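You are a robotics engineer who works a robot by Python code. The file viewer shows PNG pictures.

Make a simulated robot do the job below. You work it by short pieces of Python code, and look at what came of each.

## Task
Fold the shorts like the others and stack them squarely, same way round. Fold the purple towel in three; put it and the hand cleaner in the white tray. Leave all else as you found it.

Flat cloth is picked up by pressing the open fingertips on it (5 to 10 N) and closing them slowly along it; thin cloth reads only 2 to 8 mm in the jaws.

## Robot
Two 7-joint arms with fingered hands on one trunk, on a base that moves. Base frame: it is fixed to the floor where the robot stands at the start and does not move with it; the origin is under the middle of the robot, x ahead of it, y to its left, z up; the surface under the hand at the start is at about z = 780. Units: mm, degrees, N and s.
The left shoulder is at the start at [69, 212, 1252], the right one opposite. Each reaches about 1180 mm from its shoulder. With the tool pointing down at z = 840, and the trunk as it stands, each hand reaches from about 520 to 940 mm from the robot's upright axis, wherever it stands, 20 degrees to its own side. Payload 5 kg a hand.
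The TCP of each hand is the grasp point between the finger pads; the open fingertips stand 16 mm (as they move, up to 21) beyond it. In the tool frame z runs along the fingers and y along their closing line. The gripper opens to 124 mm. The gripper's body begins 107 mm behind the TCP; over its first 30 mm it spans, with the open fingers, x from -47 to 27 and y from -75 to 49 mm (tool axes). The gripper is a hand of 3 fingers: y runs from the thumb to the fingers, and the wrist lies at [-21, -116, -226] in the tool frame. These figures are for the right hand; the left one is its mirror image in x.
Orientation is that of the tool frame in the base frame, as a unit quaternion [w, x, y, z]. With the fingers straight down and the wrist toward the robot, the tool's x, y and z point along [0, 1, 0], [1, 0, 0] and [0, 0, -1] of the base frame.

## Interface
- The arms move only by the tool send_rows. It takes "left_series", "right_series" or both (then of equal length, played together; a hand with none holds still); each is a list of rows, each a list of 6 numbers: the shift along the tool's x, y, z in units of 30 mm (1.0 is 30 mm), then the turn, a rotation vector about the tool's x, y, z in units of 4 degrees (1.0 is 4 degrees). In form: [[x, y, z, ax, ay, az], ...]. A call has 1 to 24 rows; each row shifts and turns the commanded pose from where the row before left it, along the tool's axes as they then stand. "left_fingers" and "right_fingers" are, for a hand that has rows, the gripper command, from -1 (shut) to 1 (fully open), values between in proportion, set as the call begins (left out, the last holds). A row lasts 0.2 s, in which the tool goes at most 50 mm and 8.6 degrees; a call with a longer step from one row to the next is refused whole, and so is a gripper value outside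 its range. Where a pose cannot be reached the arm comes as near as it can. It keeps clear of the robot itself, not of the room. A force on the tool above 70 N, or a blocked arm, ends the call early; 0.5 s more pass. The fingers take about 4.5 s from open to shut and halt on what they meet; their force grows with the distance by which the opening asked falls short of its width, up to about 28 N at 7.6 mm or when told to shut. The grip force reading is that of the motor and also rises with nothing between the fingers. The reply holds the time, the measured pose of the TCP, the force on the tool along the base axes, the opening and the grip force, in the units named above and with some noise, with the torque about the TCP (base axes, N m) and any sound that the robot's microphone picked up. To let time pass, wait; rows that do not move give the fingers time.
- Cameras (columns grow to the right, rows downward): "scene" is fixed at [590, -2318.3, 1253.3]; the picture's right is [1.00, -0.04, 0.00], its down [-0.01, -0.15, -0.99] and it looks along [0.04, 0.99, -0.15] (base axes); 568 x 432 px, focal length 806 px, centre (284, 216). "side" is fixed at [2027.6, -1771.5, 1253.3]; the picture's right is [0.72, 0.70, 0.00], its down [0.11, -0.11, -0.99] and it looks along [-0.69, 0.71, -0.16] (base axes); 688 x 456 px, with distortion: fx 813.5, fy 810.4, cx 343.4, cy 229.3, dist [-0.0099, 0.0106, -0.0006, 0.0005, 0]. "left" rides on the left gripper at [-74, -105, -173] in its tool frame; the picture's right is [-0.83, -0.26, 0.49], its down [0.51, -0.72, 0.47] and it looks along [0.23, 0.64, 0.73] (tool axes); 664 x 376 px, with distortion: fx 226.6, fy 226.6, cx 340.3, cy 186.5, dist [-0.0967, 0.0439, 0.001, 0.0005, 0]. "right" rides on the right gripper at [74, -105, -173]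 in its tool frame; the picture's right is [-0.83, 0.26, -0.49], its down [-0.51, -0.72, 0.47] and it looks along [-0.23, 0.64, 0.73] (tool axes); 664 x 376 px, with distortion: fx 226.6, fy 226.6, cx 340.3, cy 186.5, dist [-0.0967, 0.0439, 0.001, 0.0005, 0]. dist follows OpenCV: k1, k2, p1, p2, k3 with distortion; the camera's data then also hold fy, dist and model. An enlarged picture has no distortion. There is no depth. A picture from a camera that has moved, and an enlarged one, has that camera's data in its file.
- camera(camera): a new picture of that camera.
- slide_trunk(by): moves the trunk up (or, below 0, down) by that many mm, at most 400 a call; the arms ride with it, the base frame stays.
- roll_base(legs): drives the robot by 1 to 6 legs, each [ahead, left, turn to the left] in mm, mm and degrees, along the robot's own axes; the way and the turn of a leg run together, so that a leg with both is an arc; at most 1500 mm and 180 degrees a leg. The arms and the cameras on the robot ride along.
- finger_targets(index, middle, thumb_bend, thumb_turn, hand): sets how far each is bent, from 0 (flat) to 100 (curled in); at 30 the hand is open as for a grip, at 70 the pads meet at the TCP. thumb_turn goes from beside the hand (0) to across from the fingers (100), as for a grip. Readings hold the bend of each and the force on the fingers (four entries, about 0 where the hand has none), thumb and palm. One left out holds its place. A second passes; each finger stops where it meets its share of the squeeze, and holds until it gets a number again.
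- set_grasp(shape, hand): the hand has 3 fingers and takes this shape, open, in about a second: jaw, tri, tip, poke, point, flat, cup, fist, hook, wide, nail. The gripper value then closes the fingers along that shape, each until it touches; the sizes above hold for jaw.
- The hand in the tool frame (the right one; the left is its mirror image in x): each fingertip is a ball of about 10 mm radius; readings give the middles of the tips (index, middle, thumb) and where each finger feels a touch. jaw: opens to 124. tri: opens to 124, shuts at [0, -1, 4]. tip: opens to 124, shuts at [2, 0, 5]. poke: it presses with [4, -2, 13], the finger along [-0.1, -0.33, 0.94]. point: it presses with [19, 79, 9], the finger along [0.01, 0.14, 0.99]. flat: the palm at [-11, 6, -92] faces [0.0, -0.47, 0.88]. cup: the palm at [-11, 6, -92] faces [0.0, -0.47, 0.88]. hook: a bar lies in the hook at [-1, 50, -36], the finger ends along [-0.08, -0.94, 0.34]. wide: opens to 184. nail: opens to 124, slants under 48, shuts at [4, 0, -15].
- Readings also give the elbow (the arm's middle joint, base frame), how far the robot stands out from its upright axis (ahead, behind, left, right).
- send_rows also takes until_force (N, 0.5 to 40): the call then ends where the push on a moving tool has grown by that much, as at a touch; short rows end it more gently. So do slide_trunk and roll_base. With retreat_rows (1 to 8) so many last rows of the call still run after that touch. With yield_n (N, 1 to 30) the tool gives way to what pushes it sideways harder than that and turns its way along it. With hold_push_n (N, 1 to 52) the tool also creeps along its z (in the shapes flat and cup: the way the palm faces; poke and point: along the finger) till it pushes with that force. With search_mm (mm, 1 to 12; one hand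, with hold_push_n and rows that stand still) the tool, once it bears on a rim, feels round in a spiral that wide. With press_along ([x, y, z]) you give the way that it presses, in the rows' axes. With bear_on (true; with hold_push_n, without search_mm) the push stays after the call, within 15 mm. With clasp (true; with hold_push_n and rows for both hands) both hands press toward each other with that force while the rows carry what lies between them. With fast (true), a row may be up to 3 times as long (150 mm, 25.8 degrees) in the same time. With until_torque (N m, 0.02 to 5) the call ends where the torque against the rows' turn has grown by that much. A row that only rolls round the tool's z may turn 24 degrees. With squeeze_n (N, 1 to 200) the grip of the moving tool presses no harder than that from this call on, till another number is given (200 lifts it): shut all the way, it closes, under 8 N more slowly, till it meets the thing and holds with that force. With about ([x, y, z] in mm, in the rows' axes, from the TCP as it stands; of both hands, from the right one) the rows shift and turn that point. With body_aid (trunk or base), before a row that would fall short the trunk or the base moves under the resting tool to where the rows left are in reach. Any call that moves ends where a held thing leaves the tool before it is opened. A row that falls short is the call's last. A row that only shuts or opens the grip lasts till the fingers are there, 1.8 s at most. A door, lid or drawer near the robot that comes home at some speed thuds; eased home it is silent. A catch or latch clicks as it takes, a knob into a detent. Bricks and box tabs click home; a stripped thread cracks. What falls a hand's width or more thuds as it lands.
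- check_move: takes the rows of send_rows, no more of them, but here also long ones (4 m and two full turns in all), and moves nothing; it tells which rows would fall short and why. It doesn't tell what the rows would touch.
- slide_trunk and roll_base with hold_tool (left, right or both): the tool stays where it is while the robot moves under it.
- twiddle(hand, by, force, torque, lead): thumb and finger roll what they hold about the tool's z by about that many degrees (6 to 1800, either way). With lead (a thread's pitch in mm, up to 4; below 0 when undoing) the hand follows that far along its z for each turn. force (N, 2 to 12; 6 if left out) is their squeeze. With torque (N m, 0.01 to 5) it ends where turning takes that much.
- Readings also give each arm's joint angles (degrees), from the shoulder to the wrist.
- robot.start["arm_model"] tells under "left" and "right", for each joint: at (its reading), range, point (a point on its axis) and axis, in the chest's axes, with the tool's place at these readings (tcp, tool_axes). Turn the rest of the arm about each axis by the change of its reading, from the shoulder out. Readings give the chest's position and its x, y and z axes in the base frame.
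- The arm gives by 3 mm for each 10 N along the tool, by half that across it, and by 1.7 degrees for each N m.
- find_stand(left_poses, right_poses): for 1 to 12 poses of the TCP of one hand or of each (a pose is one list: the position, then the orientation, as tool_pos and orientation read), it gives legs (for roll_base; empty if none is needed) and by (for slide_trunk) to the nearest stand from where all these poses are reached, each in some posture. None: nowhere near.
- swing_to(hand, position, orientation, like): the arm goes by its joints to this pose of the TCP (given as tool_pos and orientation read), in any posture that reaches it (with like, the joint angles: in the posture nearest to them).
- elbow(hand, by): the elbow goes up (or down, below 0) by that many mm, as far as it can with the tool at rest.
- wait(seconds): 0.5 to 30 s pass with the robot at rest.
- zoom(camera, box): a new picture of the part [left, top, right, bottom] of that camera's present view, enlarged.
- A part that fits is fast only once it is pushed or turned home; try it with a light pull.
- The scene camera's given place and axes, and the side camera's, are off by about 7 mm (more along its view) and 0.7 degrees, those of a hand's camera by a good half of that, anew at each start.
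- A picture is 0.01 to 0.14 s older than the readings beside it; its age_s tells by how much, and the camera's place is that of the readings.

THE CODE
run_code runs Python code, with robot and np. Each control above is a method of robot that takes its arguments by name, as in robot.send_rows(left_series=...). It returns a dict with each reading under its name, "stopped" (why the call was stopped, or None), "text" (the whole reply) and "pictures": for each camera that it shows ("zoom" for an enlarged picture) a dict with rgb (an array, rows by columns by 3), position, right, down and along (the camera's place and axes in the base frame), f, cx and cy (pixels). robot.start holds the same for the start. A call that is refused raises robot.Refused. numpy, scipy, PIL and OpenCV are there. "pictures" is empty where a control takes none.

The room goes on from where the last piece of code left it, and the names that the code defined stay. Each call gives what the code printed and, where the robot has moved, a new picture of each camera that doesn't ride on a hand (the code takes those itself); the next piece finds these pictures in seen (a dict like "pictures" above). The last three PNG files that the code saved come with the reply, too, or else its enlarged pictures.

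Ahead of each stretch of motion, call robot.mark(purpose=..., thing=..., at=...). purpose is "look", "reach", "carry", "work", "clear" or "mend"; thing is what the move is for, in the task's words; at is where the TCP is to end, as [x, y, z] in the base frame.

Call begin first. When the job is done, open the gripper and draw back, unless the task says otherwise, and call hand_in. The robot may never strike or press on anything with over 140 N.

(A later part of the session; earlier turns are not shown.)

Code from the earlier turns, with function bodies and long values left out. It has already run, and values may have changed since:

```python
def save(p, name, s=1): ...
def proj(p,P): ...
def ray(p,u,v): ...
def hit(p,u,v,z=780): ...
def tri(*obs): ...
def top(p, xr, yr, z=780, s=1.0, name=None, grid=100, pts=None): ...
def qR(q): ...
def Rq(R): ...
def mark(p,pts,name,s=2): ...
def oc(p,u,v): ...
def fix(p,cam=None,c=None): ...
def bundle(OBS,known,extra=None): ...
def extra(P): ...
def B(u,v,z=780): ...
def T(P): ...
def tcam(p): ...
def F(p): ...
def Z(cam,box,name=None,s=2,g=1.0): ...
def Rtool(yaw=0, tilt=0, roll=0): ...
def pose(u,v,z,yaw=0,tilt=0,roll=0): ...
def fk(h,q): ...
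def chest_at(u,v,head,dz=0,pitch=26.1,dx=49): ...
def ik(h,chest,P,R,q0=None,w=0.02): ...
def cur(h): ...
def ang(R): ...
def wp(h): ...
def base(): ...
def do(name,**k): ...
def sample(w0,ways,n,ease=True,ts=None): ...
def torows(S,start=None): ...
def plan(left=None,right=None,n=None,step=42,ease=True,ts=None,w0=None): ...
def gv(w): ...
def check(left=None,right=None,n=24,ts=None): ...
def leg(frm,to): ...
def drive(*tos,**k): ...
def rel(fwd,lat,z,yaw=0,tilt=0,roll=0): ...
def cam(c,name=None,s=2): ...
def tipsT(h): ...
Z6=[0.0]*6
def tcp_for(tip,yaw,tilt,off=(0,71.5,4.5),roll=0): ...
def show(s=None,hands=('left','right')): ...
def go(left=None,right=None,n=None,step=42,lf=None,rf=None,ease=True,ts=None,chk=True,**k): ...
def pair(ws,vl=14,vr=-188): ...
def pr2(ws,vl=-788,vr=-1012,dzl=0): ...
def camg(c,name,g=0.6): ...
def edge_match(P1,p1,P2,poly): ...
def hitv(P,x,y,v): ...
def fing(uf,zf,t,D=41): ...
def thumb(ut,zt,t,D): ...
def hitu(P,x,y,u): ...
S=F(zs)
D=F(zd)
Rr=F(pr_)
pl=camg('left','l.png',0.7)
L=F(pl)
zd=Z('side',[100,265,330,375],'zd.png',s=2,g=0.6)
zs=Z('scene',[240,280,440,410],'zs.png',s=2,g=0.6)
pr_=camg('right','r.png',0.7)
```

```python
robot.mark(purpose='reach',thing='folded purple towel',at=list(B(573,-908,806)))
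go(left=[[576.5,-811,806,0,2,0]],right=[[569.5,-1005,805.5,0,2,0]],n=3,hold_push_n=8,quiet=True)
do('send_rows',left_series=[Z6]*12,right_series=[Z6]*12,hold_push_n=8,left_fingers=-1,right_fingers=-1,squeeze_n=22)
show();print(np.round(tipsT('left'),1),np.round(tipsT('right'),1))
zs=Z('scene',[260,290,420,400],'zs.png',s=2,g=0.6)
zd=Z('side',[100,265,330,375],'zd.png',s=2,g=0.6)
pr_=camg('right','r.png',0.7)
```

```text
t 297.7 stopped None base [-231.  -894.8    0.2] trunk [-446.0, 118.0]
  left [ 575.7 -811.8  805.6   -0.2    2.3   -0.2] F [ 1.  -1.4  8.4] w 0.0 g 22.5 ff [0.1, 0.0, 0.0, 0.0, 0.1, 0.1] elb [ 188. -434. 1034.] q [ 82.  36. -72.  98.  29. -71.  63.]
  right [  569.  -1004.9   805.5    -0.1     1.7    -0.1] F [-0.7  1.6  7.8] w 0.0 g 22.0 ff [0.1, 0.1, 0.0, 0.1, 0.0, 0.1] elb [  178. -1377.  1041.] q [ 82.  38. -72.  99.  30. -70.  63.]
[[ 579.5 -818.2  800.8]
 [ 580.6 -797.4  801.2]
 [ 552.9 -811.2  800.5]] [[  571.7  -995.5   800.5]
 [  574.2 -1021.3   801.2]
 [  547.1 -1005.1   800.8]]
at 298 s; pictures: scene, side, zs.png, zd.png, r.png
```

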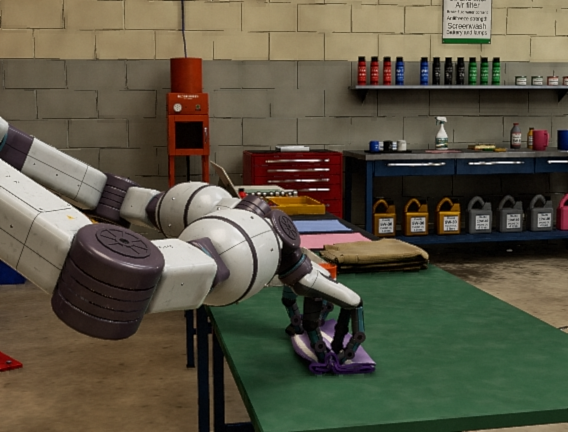

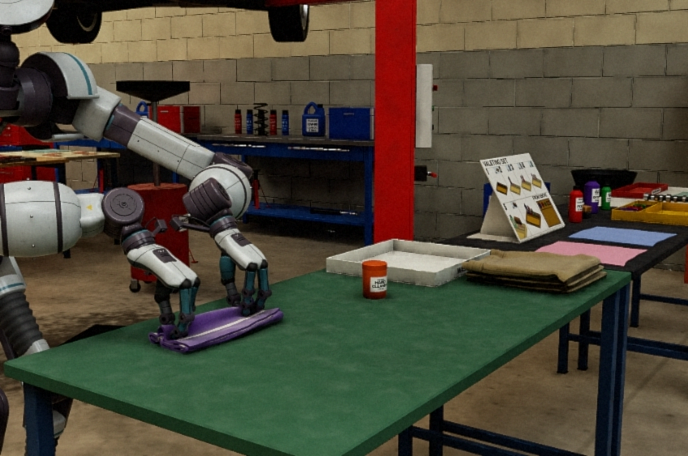

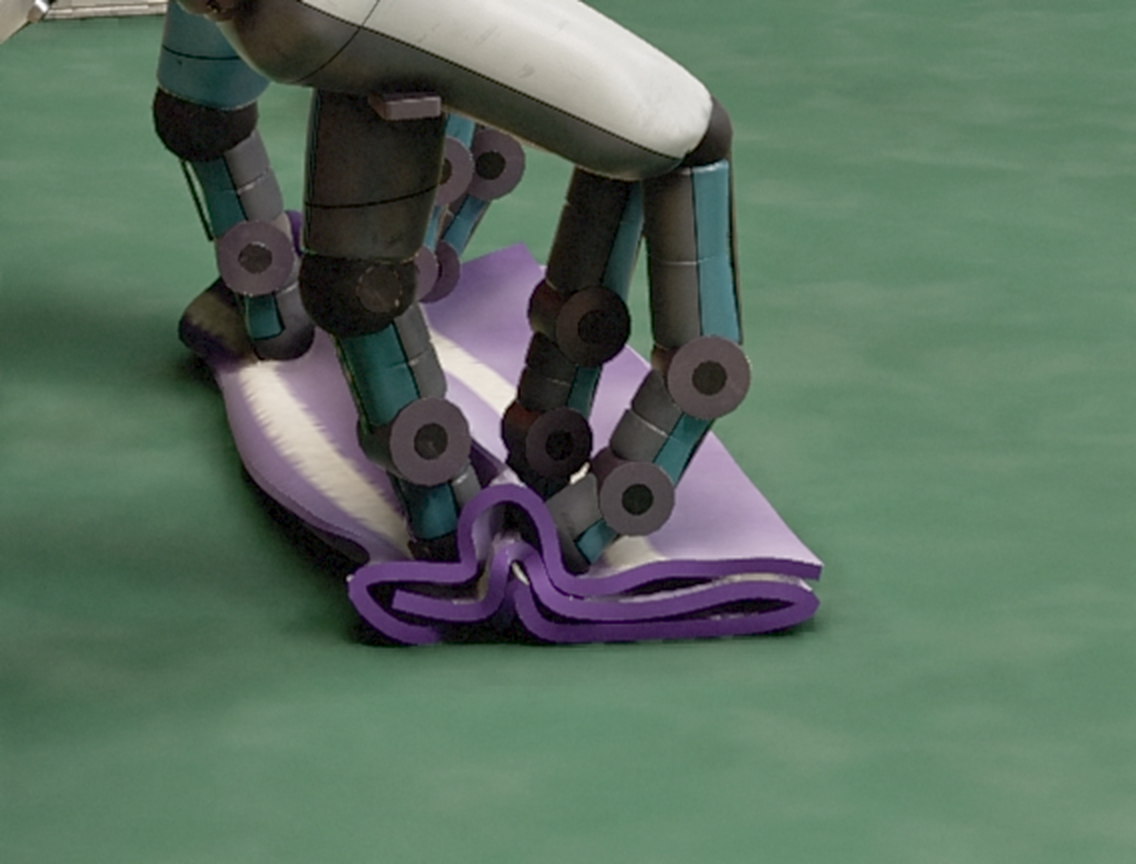

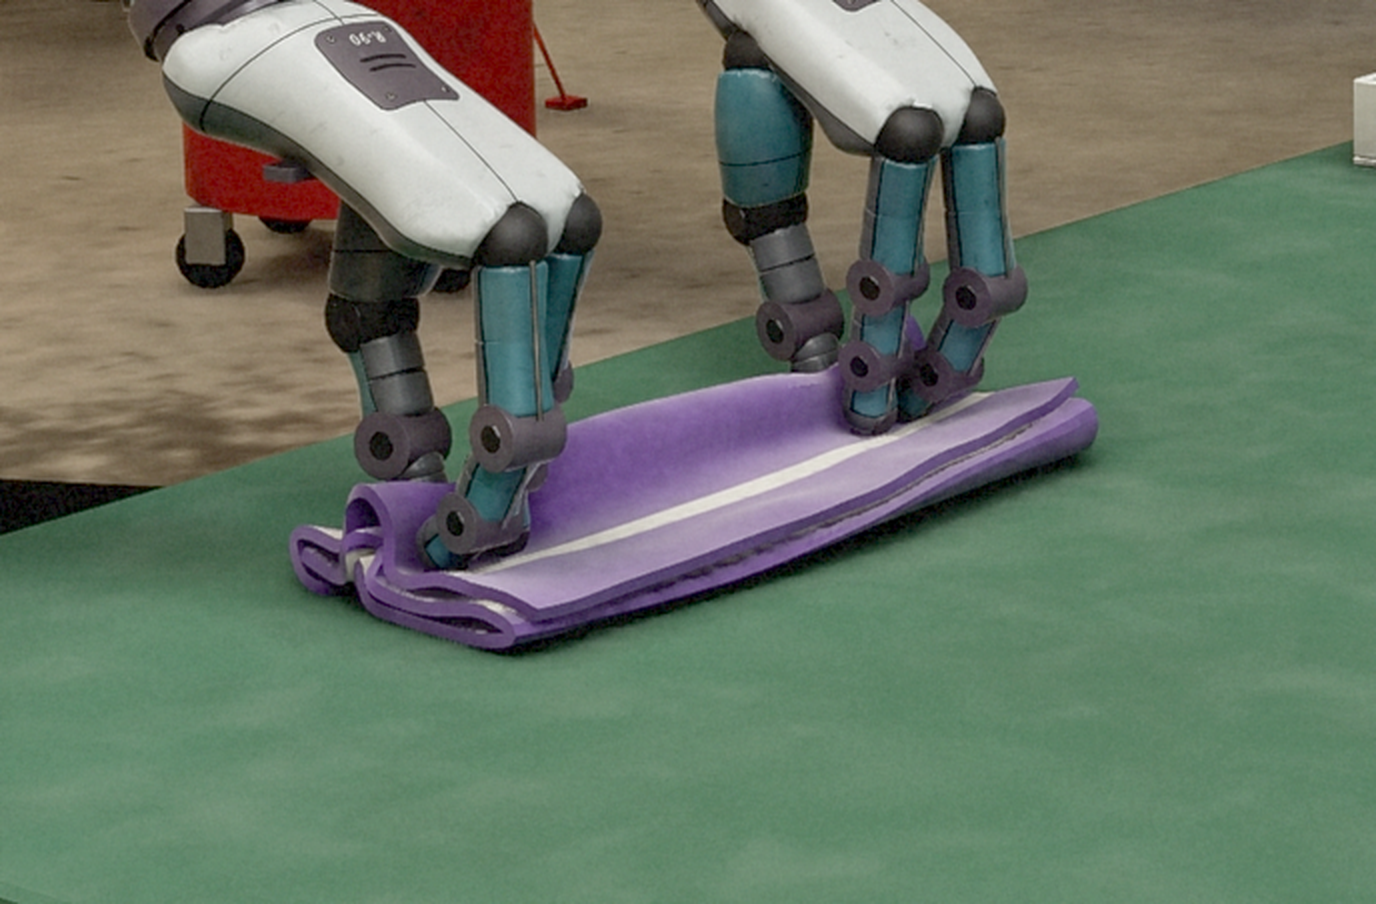

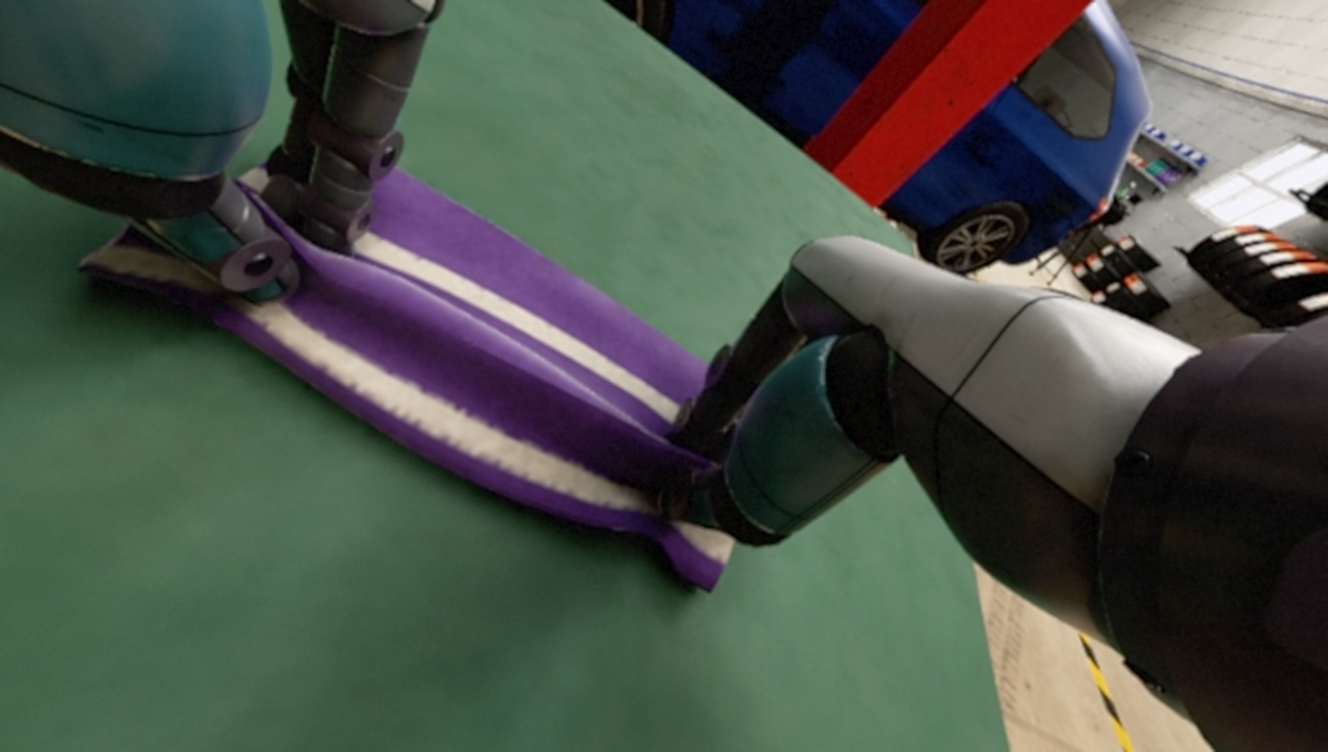

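```python
robot.mark(purpose='carry',thing='folded purple towel',at=list(B(580,-905,960)))
go(left=[[576,-811,840,0,4,0],[580,-808,960,0,14,0]],right=[[571,-1004,840,0,4,0],[580,-1001,960,0,14,0]],n=12)
zs=Z('scene',[250,220,420,370],'zs.png',s=2,g=0.6)
zd=Z('side',[110,200,330,330],'zd.png',s=2,g=0.6)
pr_=camg('right','r.png',0.7)
```

```text
t 300.6 stopped None base [-231.  -894.9    0.2] trunk [-446.0, 118.0]
  left [ 581.4 -807.6  955.     0.    13.8    0.5] F [ 1.2 -0.7  0.2] w 0.0 g 21.8 ff [0.0, 0.0, 0.1, 0.0, 0.1, 0.1] elb [ 195. -409. 1081.] q [ 88.  39. -68. 109.  25. -78.  65.]
  right [  580.7 -1000.8   955.3    -0.1    14.2     0.1] F [-0.4  1.  -0.3] w 0.0 g 22.2 ff [0.0, 0.0, 0.1, 0.0, 0.0, 0.0] elb [  186. -1398.  1084.] q [ 88.  41. -68. 110.  25. -76.  65.]
at 301 s; pictures: scene, side, zs.png, zd.png, r.png
```

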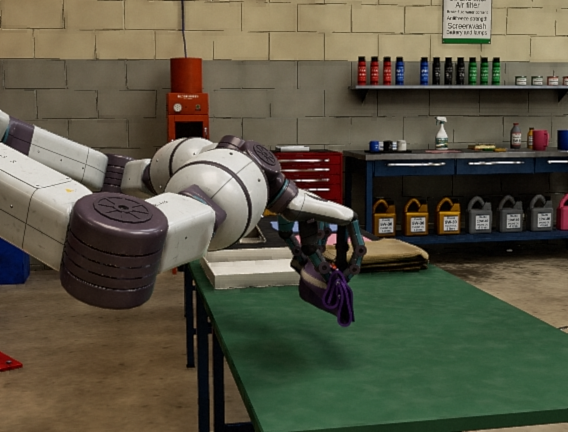

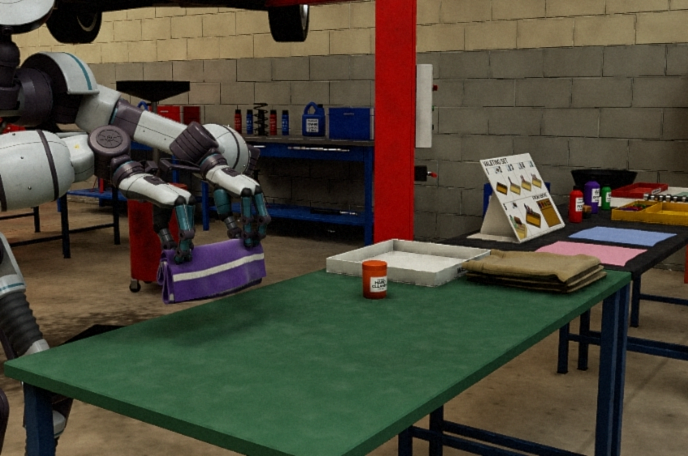

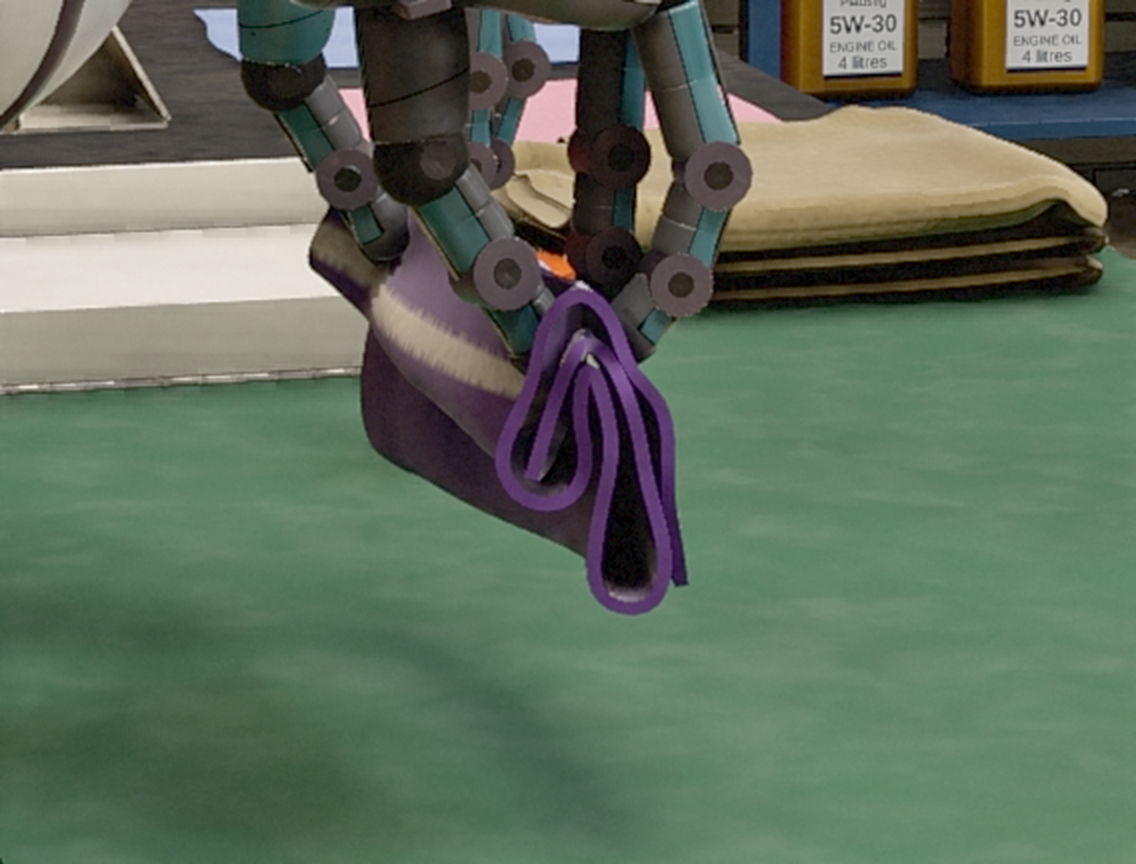

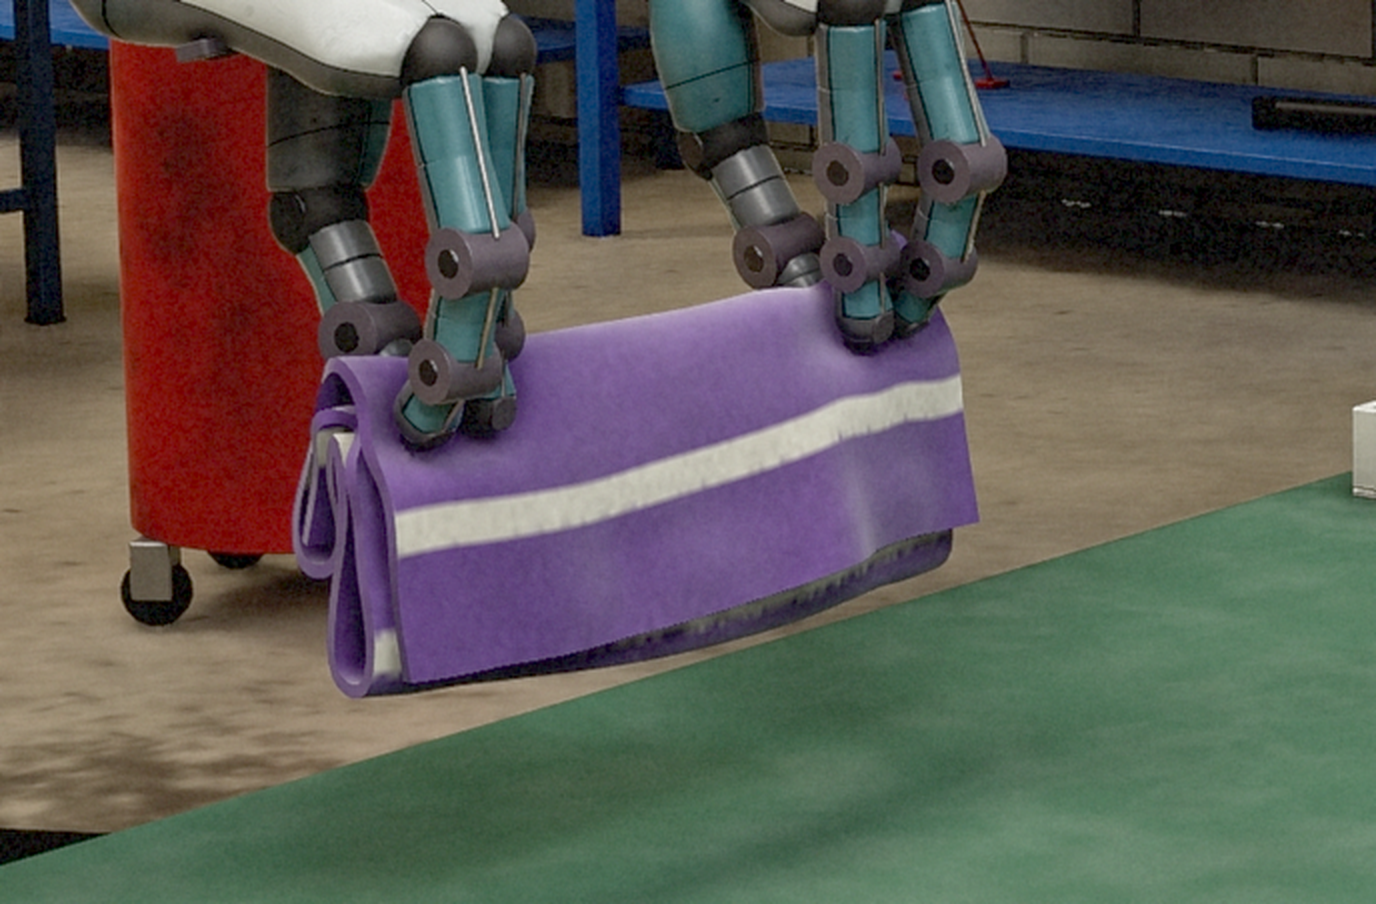

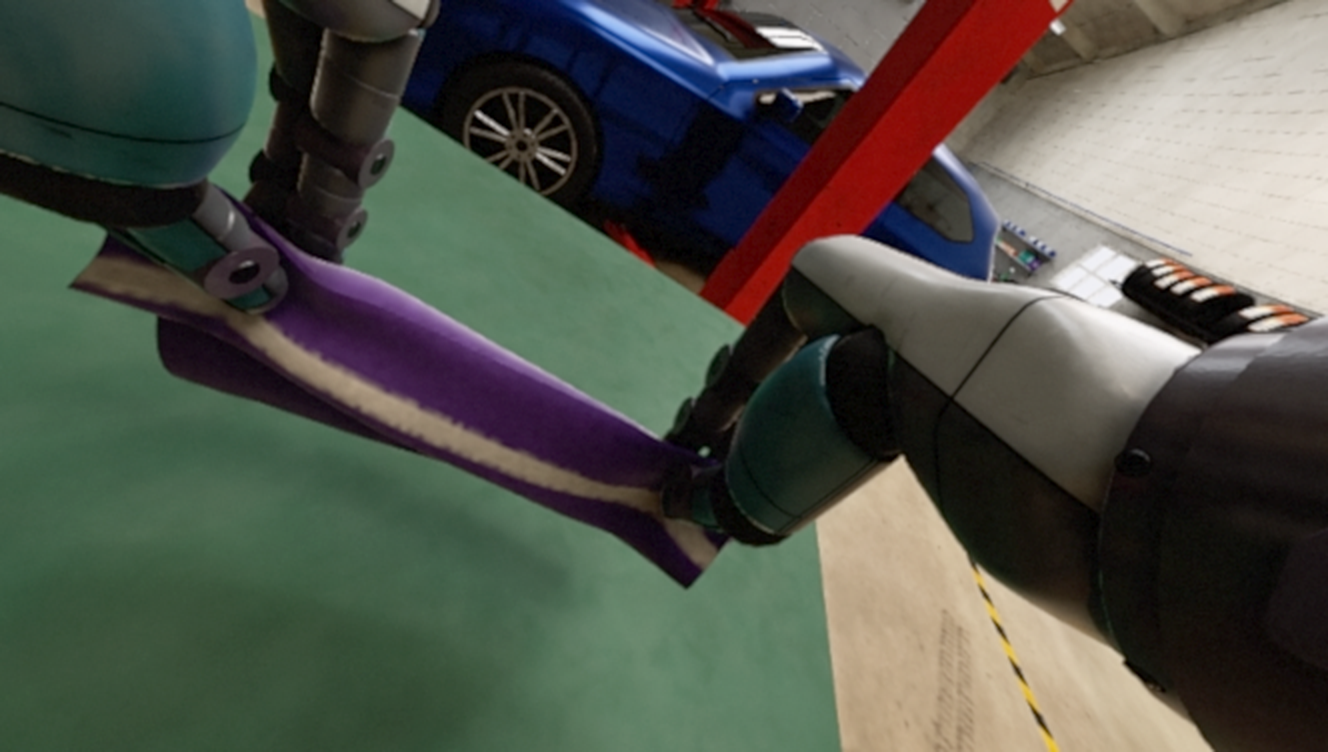

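```python
robot.mark(purpose='carry',thing='folded purple towel to the white tray',at=list(B(580,-200,955)))
drive((-225,-195,0))
pl=camg('left','l.png',0.8);pr_=camg('right','r.png',0.8)
zs=Z('scene',[180,190,400,330],'zs.png',s=2,g=0.7)
```

```text
t 307.6 stopped None base [-218.7 -203.4    0. ] trunk [-446.0, 118.0]
  left [ 589.7 -120.6  955.4   -0.2   13.8    0.4] F [ 1.4 -0.3  0.4] w 0.0 g 21.8 ff [0.0, 0.0, 0.0, 0.0, 0.0, 0.1] elb [ 205.  280. 1081.] q [ 88.  39. -68. 109.  25. -78.  65.]
  right [ 587.3 -313.1  955.2   -0.4   14.2   -0.1] F [-0.1  0.9 -0.7] w 0.0 g 22.1 ff [0.0, 0.0, 0.0, 0.0, 0.1, 0.1] elb [ 191. -709. 1084.] q [ 88.  41. -68. 110.  25. -76.  65.]
at 308 s; pictures: scene, side, l.png, r.png, zs.png
```

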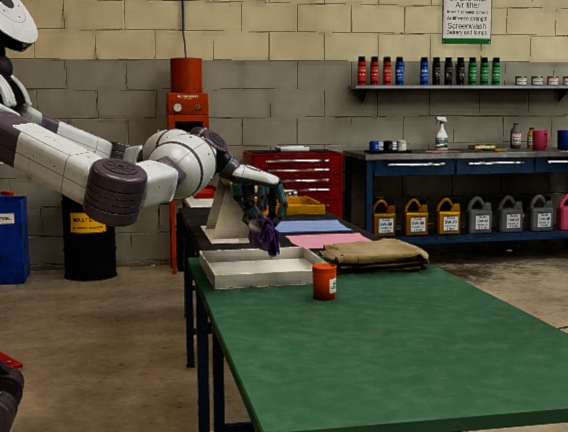

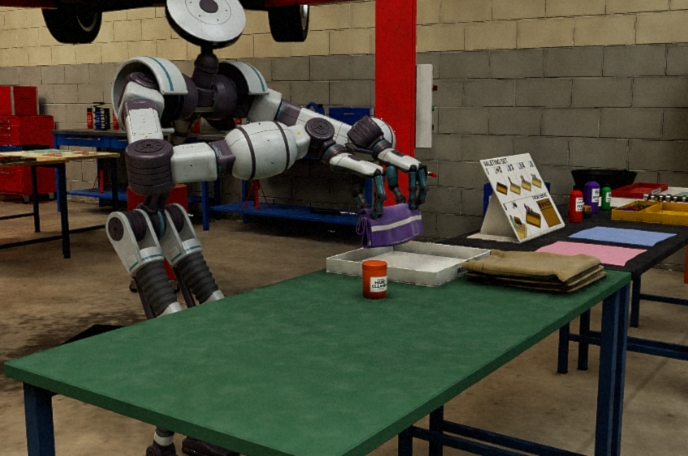

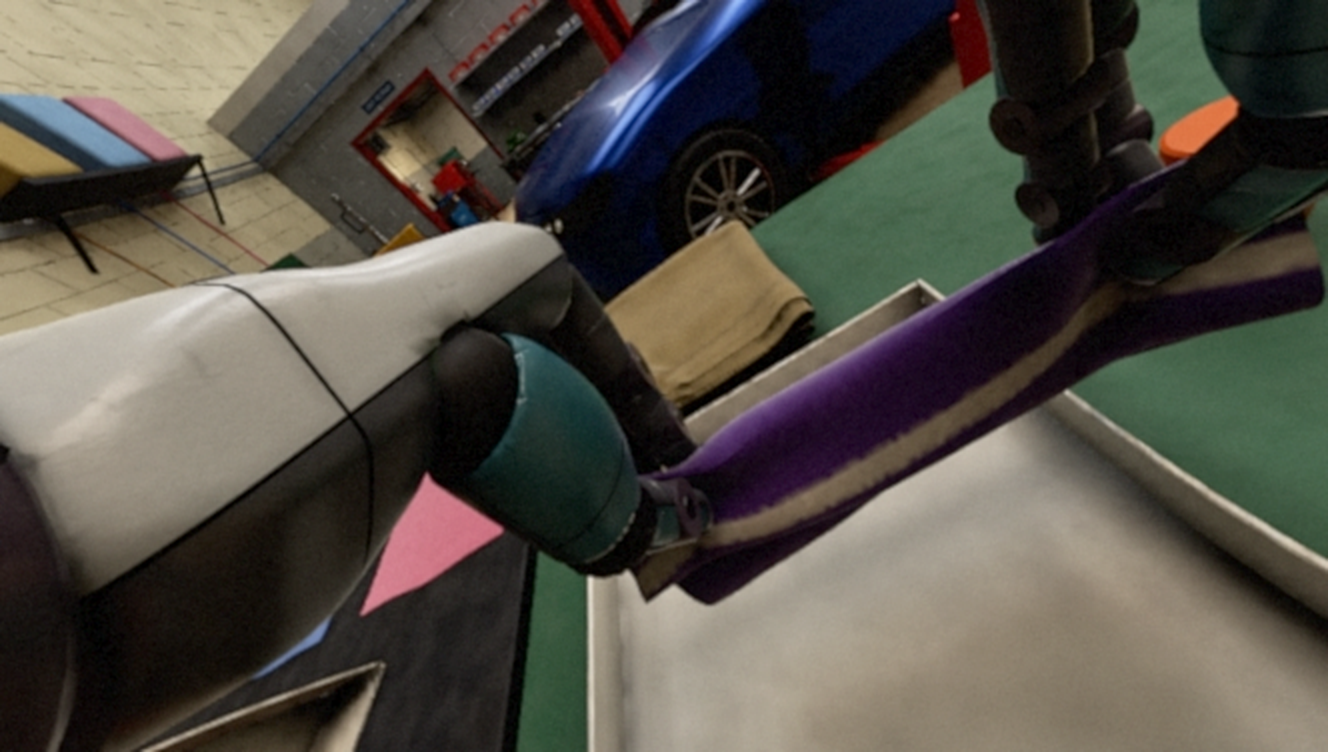

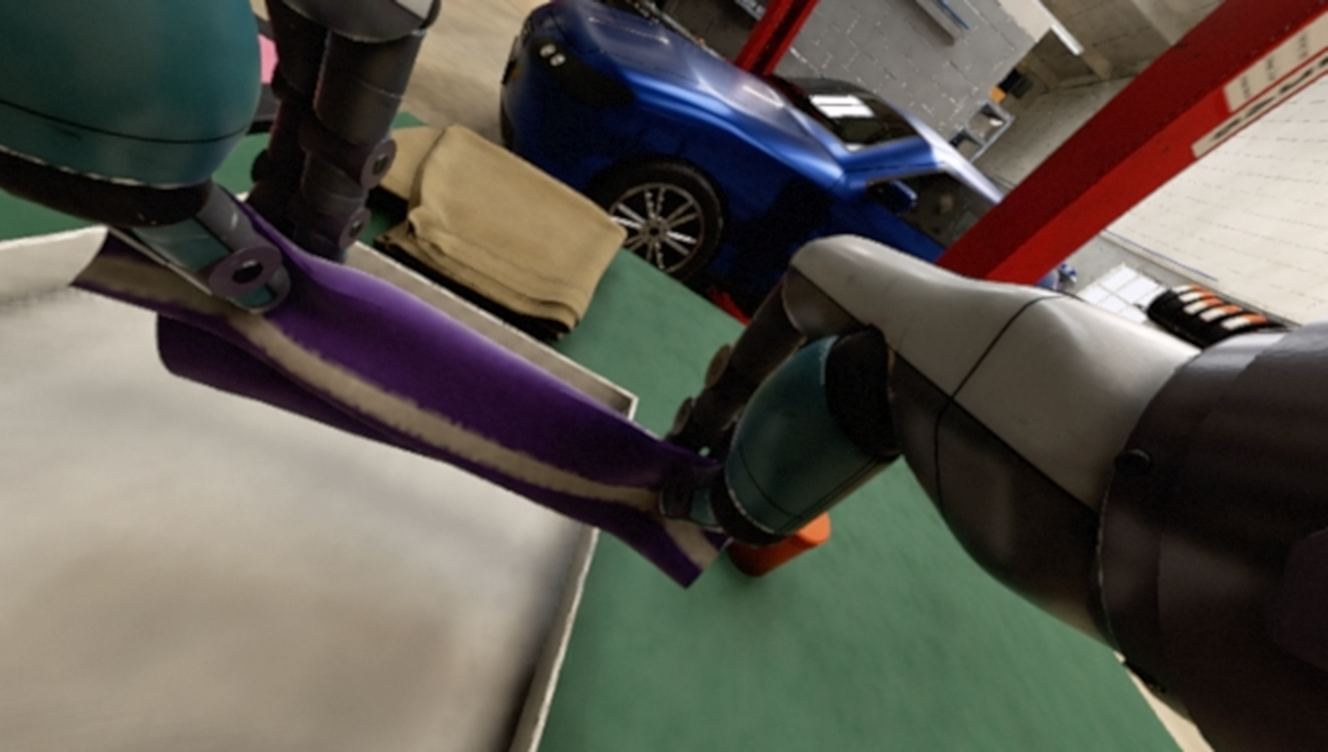

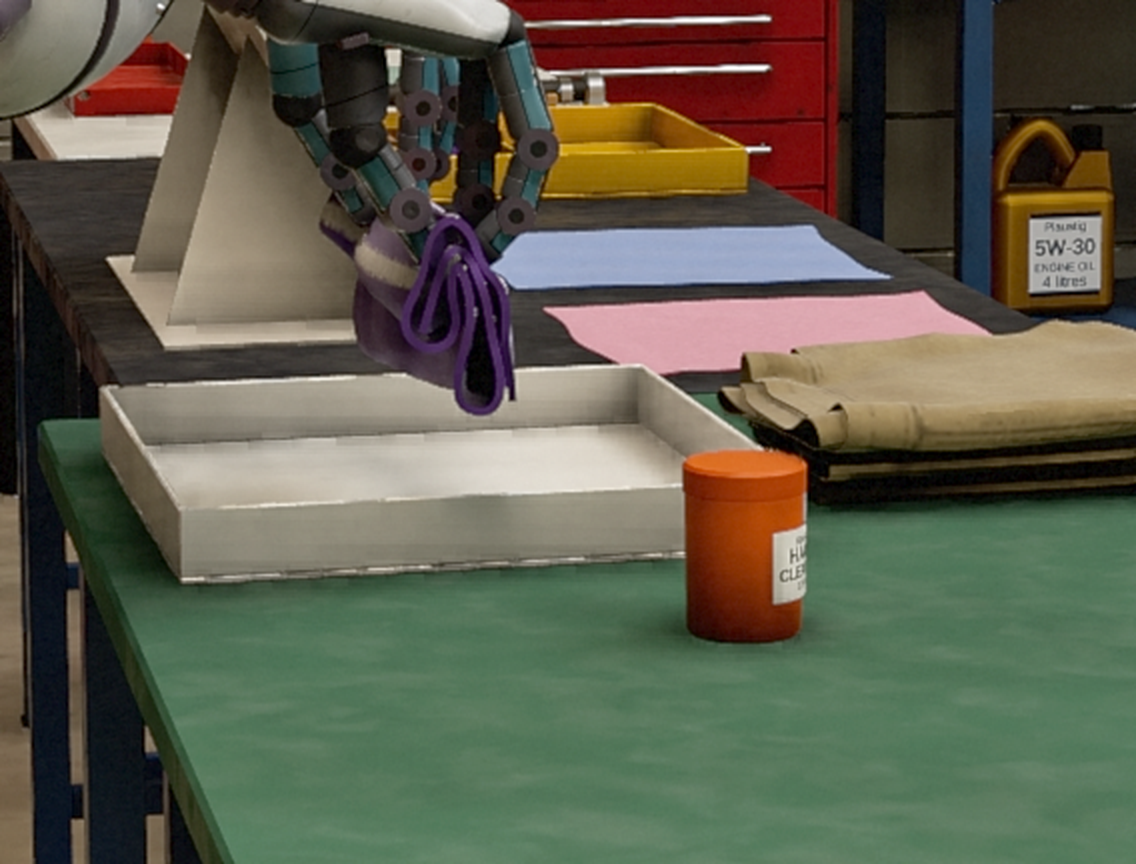

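```python
L=F(pl);Rr=F(pr_);S=F(zs)
print('far right',tri((L,920/2,281/2),(Rr,637/2,398/2)))
for p in [(590,600),(591,750),(1070,390),(1326,565),(690,418)]: print('L',p,np.round(hit(L,p[0]/2,p[1]/2,820)))
for p in [(0,241),(105,227),(598,530),(540,750),(360,243)]: print('R',p,np.round(hit(Rr,p[0]/2,p[1]/2,820)))
for p in [(100,388),(643,365),(181,512)]: print('S',p,np.round(hit(S,p[0]/2,p[1]/2,820)))
ws=[(650,925,16),(690,880,20),(678,850,18),(645,832,4),(634,822,-8)]
Lw=[[u+1,-43 if i else -65,z,0,t,0] for i,(u,z,t) in enumerate(ws)];Rw=[[u,-236 if i else -258,z,0,t,0] for i,(u,z,t) in enumerate(ws)]
print(check(left=Lw,right=Rw))
```

```text
far right (array([ 794.54074041, -326.13484254,  796.98599205]), [0.5, 0.5])
L (590, 600) [636.  42. 820.]
L (591, 750) [537.  40. 820.]
L (1070, 390) [ 614. -319.  820.]
L (1326, 565) [ 510. -317.  820.]
L (690, 418) [767. -80. 820.]
R (0, 241) [627.  42. 820.]
R (105, 227) [663.  40. 820.]
R (598, 530) [ 619. -321.  820.]
R (540, 750) [ 489. -325.  820.]
R (360, 243) [766. -40. 820.]
S (100, 388) [438.  32. 820.]
S (643, 365) [769.  36. 820.]
S (181, 512) [ 440. -328.  820.]
every row is in reach
left fingertips at the last pose, as now bent (base frame): [[637.0, 63.0, 817.0], [635.0, 84.0, 817.0], [611.0, 64.0, 821.0]]
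right fingertips at the last pose, as now bent (base frame): [[667.0, -113.0, 817.0], [673.0, -138.0, 817.0], [645.0, -126.0, 821.0]]
at 308 s; pictures: scene, side
```

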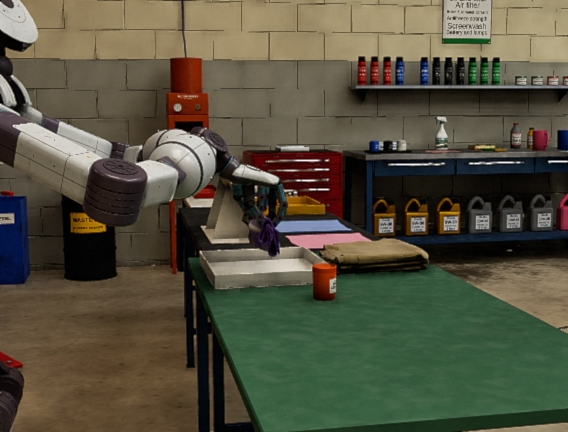

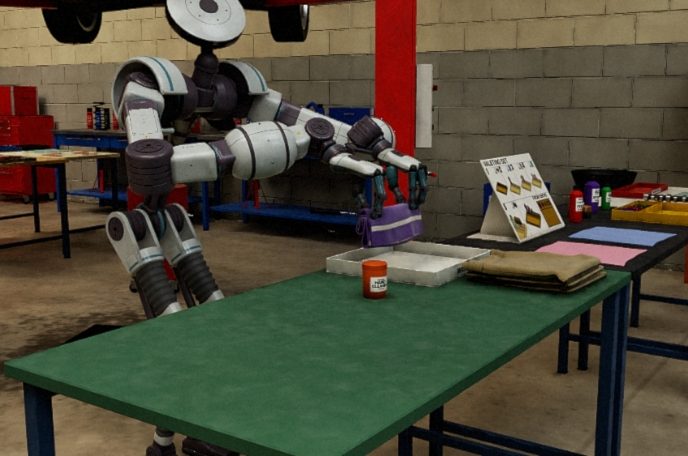

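```python
ws=[(640,948,18,-28),(690,912,22,0),(692,866,24,0),(660,842,16,0),(634,830,2,0),(630,820,-8,0)]
Lw=[[u+2,-43.5+dv,z,0,t,0] for (u,z,t,dv) in ws];Rw=[[u,-236.5+dv,z,0,t,0] for (u,z,t,dv) in ws]
r=str(check(left=Lw,right=Rw)); assert r.startswith('every row'),r
robot.mark(purpose='carry',thing='folded purple towel into the white tray',at=list(B(631,-140,820)))
go(left=Lw,right=Rw,n=20)
pl=camg('left','l.png',0.7);pr_=camg('right','r.png',0.7)
zs=Z('scene',[230,215,340,300],'zs.png',s=2,g=0.7)
```

```text
t 312.1 stopped None base [-218.7 -203.7    0. ] trunk [-446.0, 118.0]
  left [632.3 -44.5 820.6  -0.3  -8.2  -0. ] F [-0.6 -0.9  1. ] w 0.0 g 21.8 ff [0.0, 0.0, 0.1, 0.0, 0.0, 0.0] elb [ 213.  264. 1073.] q [ 88.  37. -70.  85.  47. -70.  48.]
  right [ 630.2 -236.5  821.     0.    -7.8    0. ] F [0.1 1.1 2.5] w 0.0 g 22.0 ff [0.0, 0.1, 0.0, 0.0, 0.0, 0.0] elb [ 249. -587. 1050.] q [ 88.  24. -70.  82.  40. -76.  54.]
at 312 s; pictures: scene, side, l.png, r.png, zs.png
```

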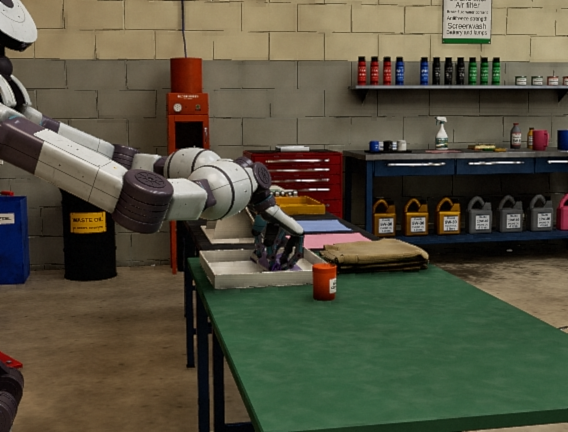

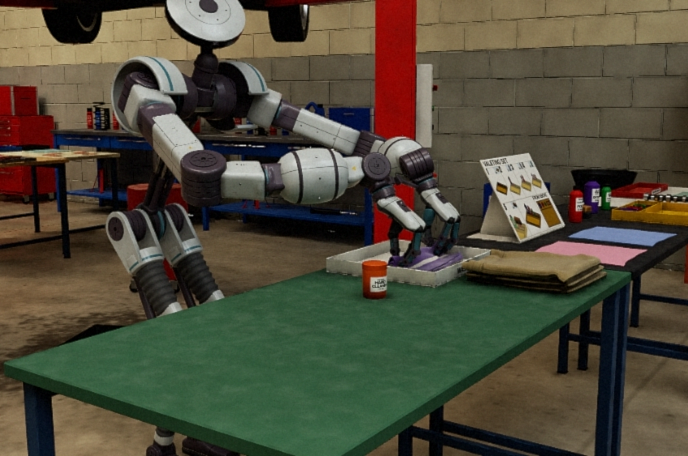

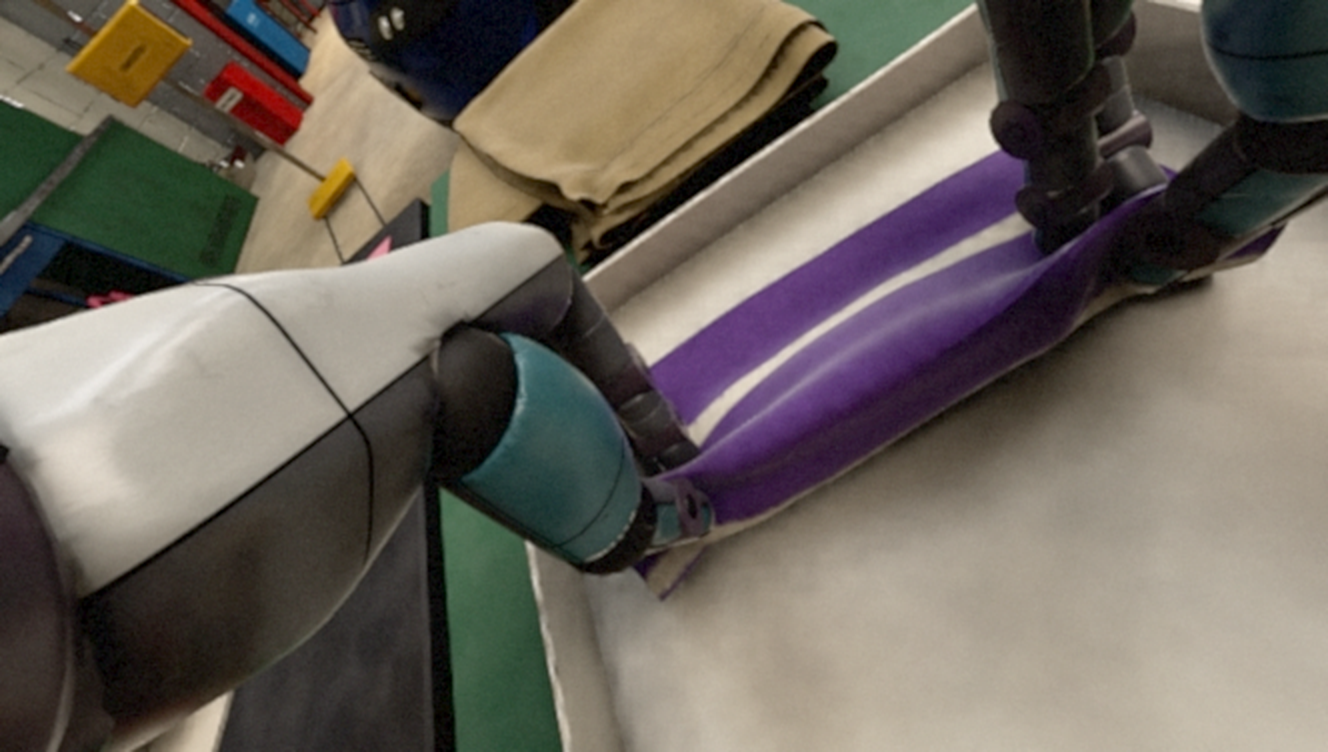

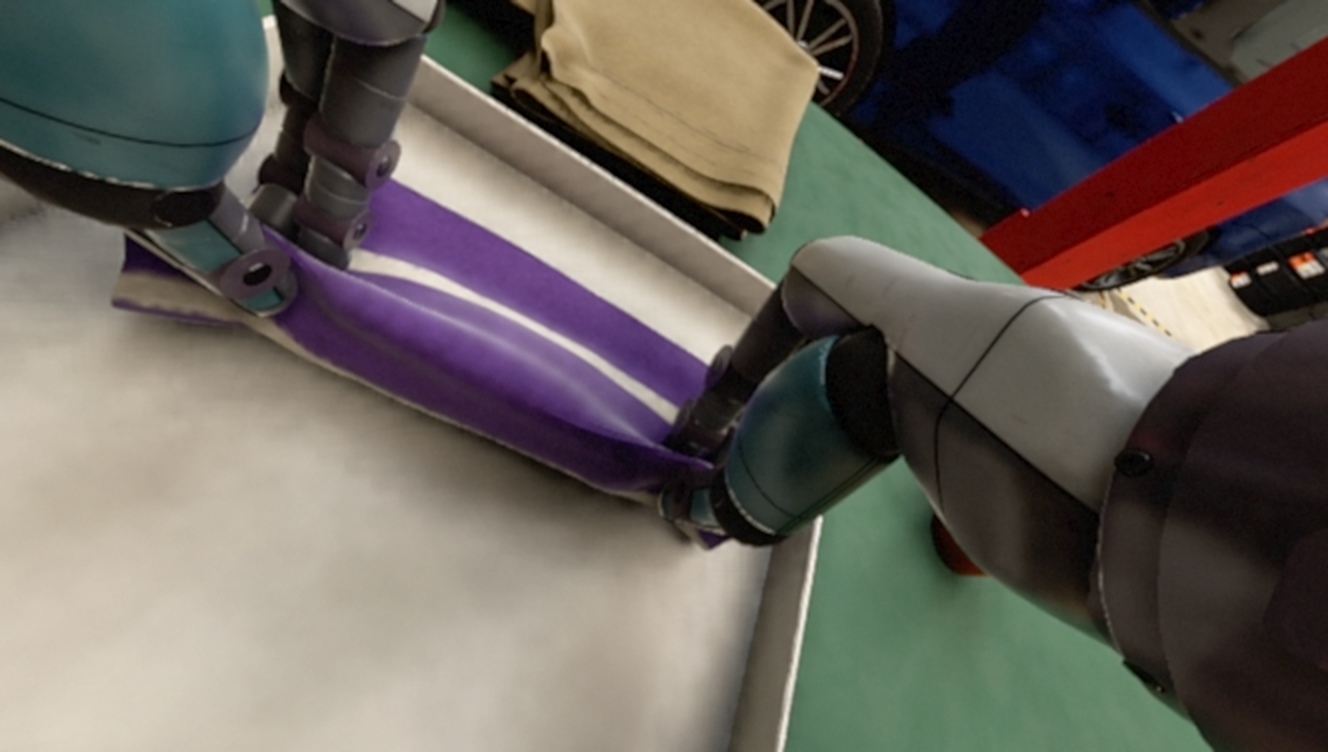

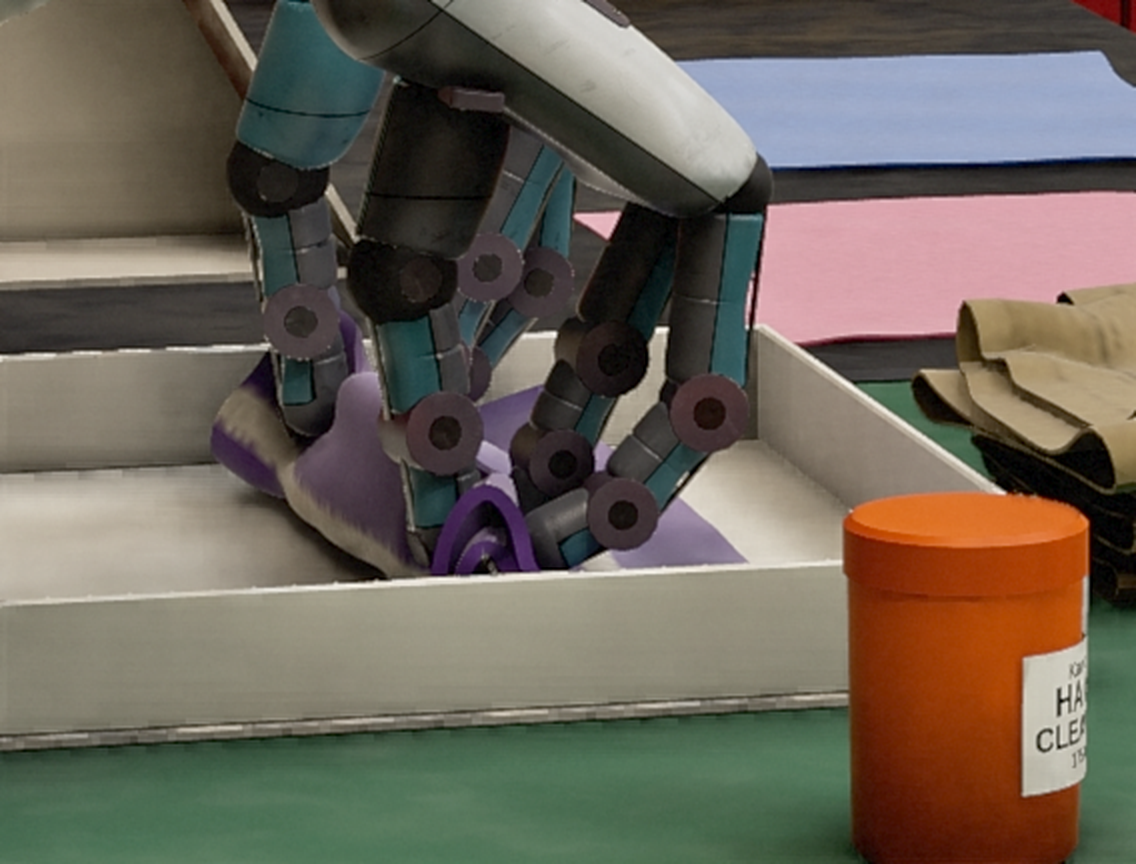

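```python
ws=[(634,832,-12),(650,829,-12),(660,818,-6)]
Lw=[[u+2,-44,z,0,t,0] for (u,z,t) in ws];Rw=[[u,-236.5,z,0,t,0] for (u,z,t) in ws]
robot.mark(purpose='carry',thing='folded purple towel into the white tray',at=list(B(661,-140,818)))
go(left=Lw,right=Rw,n=8)
pl=camg('left','l.png',0.7);pr_=camg('right','r.png',0.7)
zs=Z('scene',[230,215,340,300],'zs.png',s=2,g=0.7)
```

```text
t 314.8 stopped None base [-218.7 -203.7    0. ] trunk [-446.0, 118.0]
  left [662.3 -42.9 817.5  -0.   -6.3  -0. ] F [-0.8 -0.6  1. ] w 0.0 g 21.7 ff [0.0, 0.0, 0.1, 0.0, 0.1, 0.0] elb [ 223.  250. 1073.] q [ 89.  35. -70.  81.  46. -67.  47.]
  right [ 659.6 -236.4  817.6   -0.2   -6.2    0. ] F [-0.8  0.5  1.2] w 0.0 g 22.3 ff [0.0, 0.1, 0.0, 0.0, 0.0, 0.0] elb [ 258. -572. 1054.] q [ 89.  23. -70.  77.  40. -72.  53.]
at 315 s; pictures: scene, side, l.png, r.png, zs.png
```

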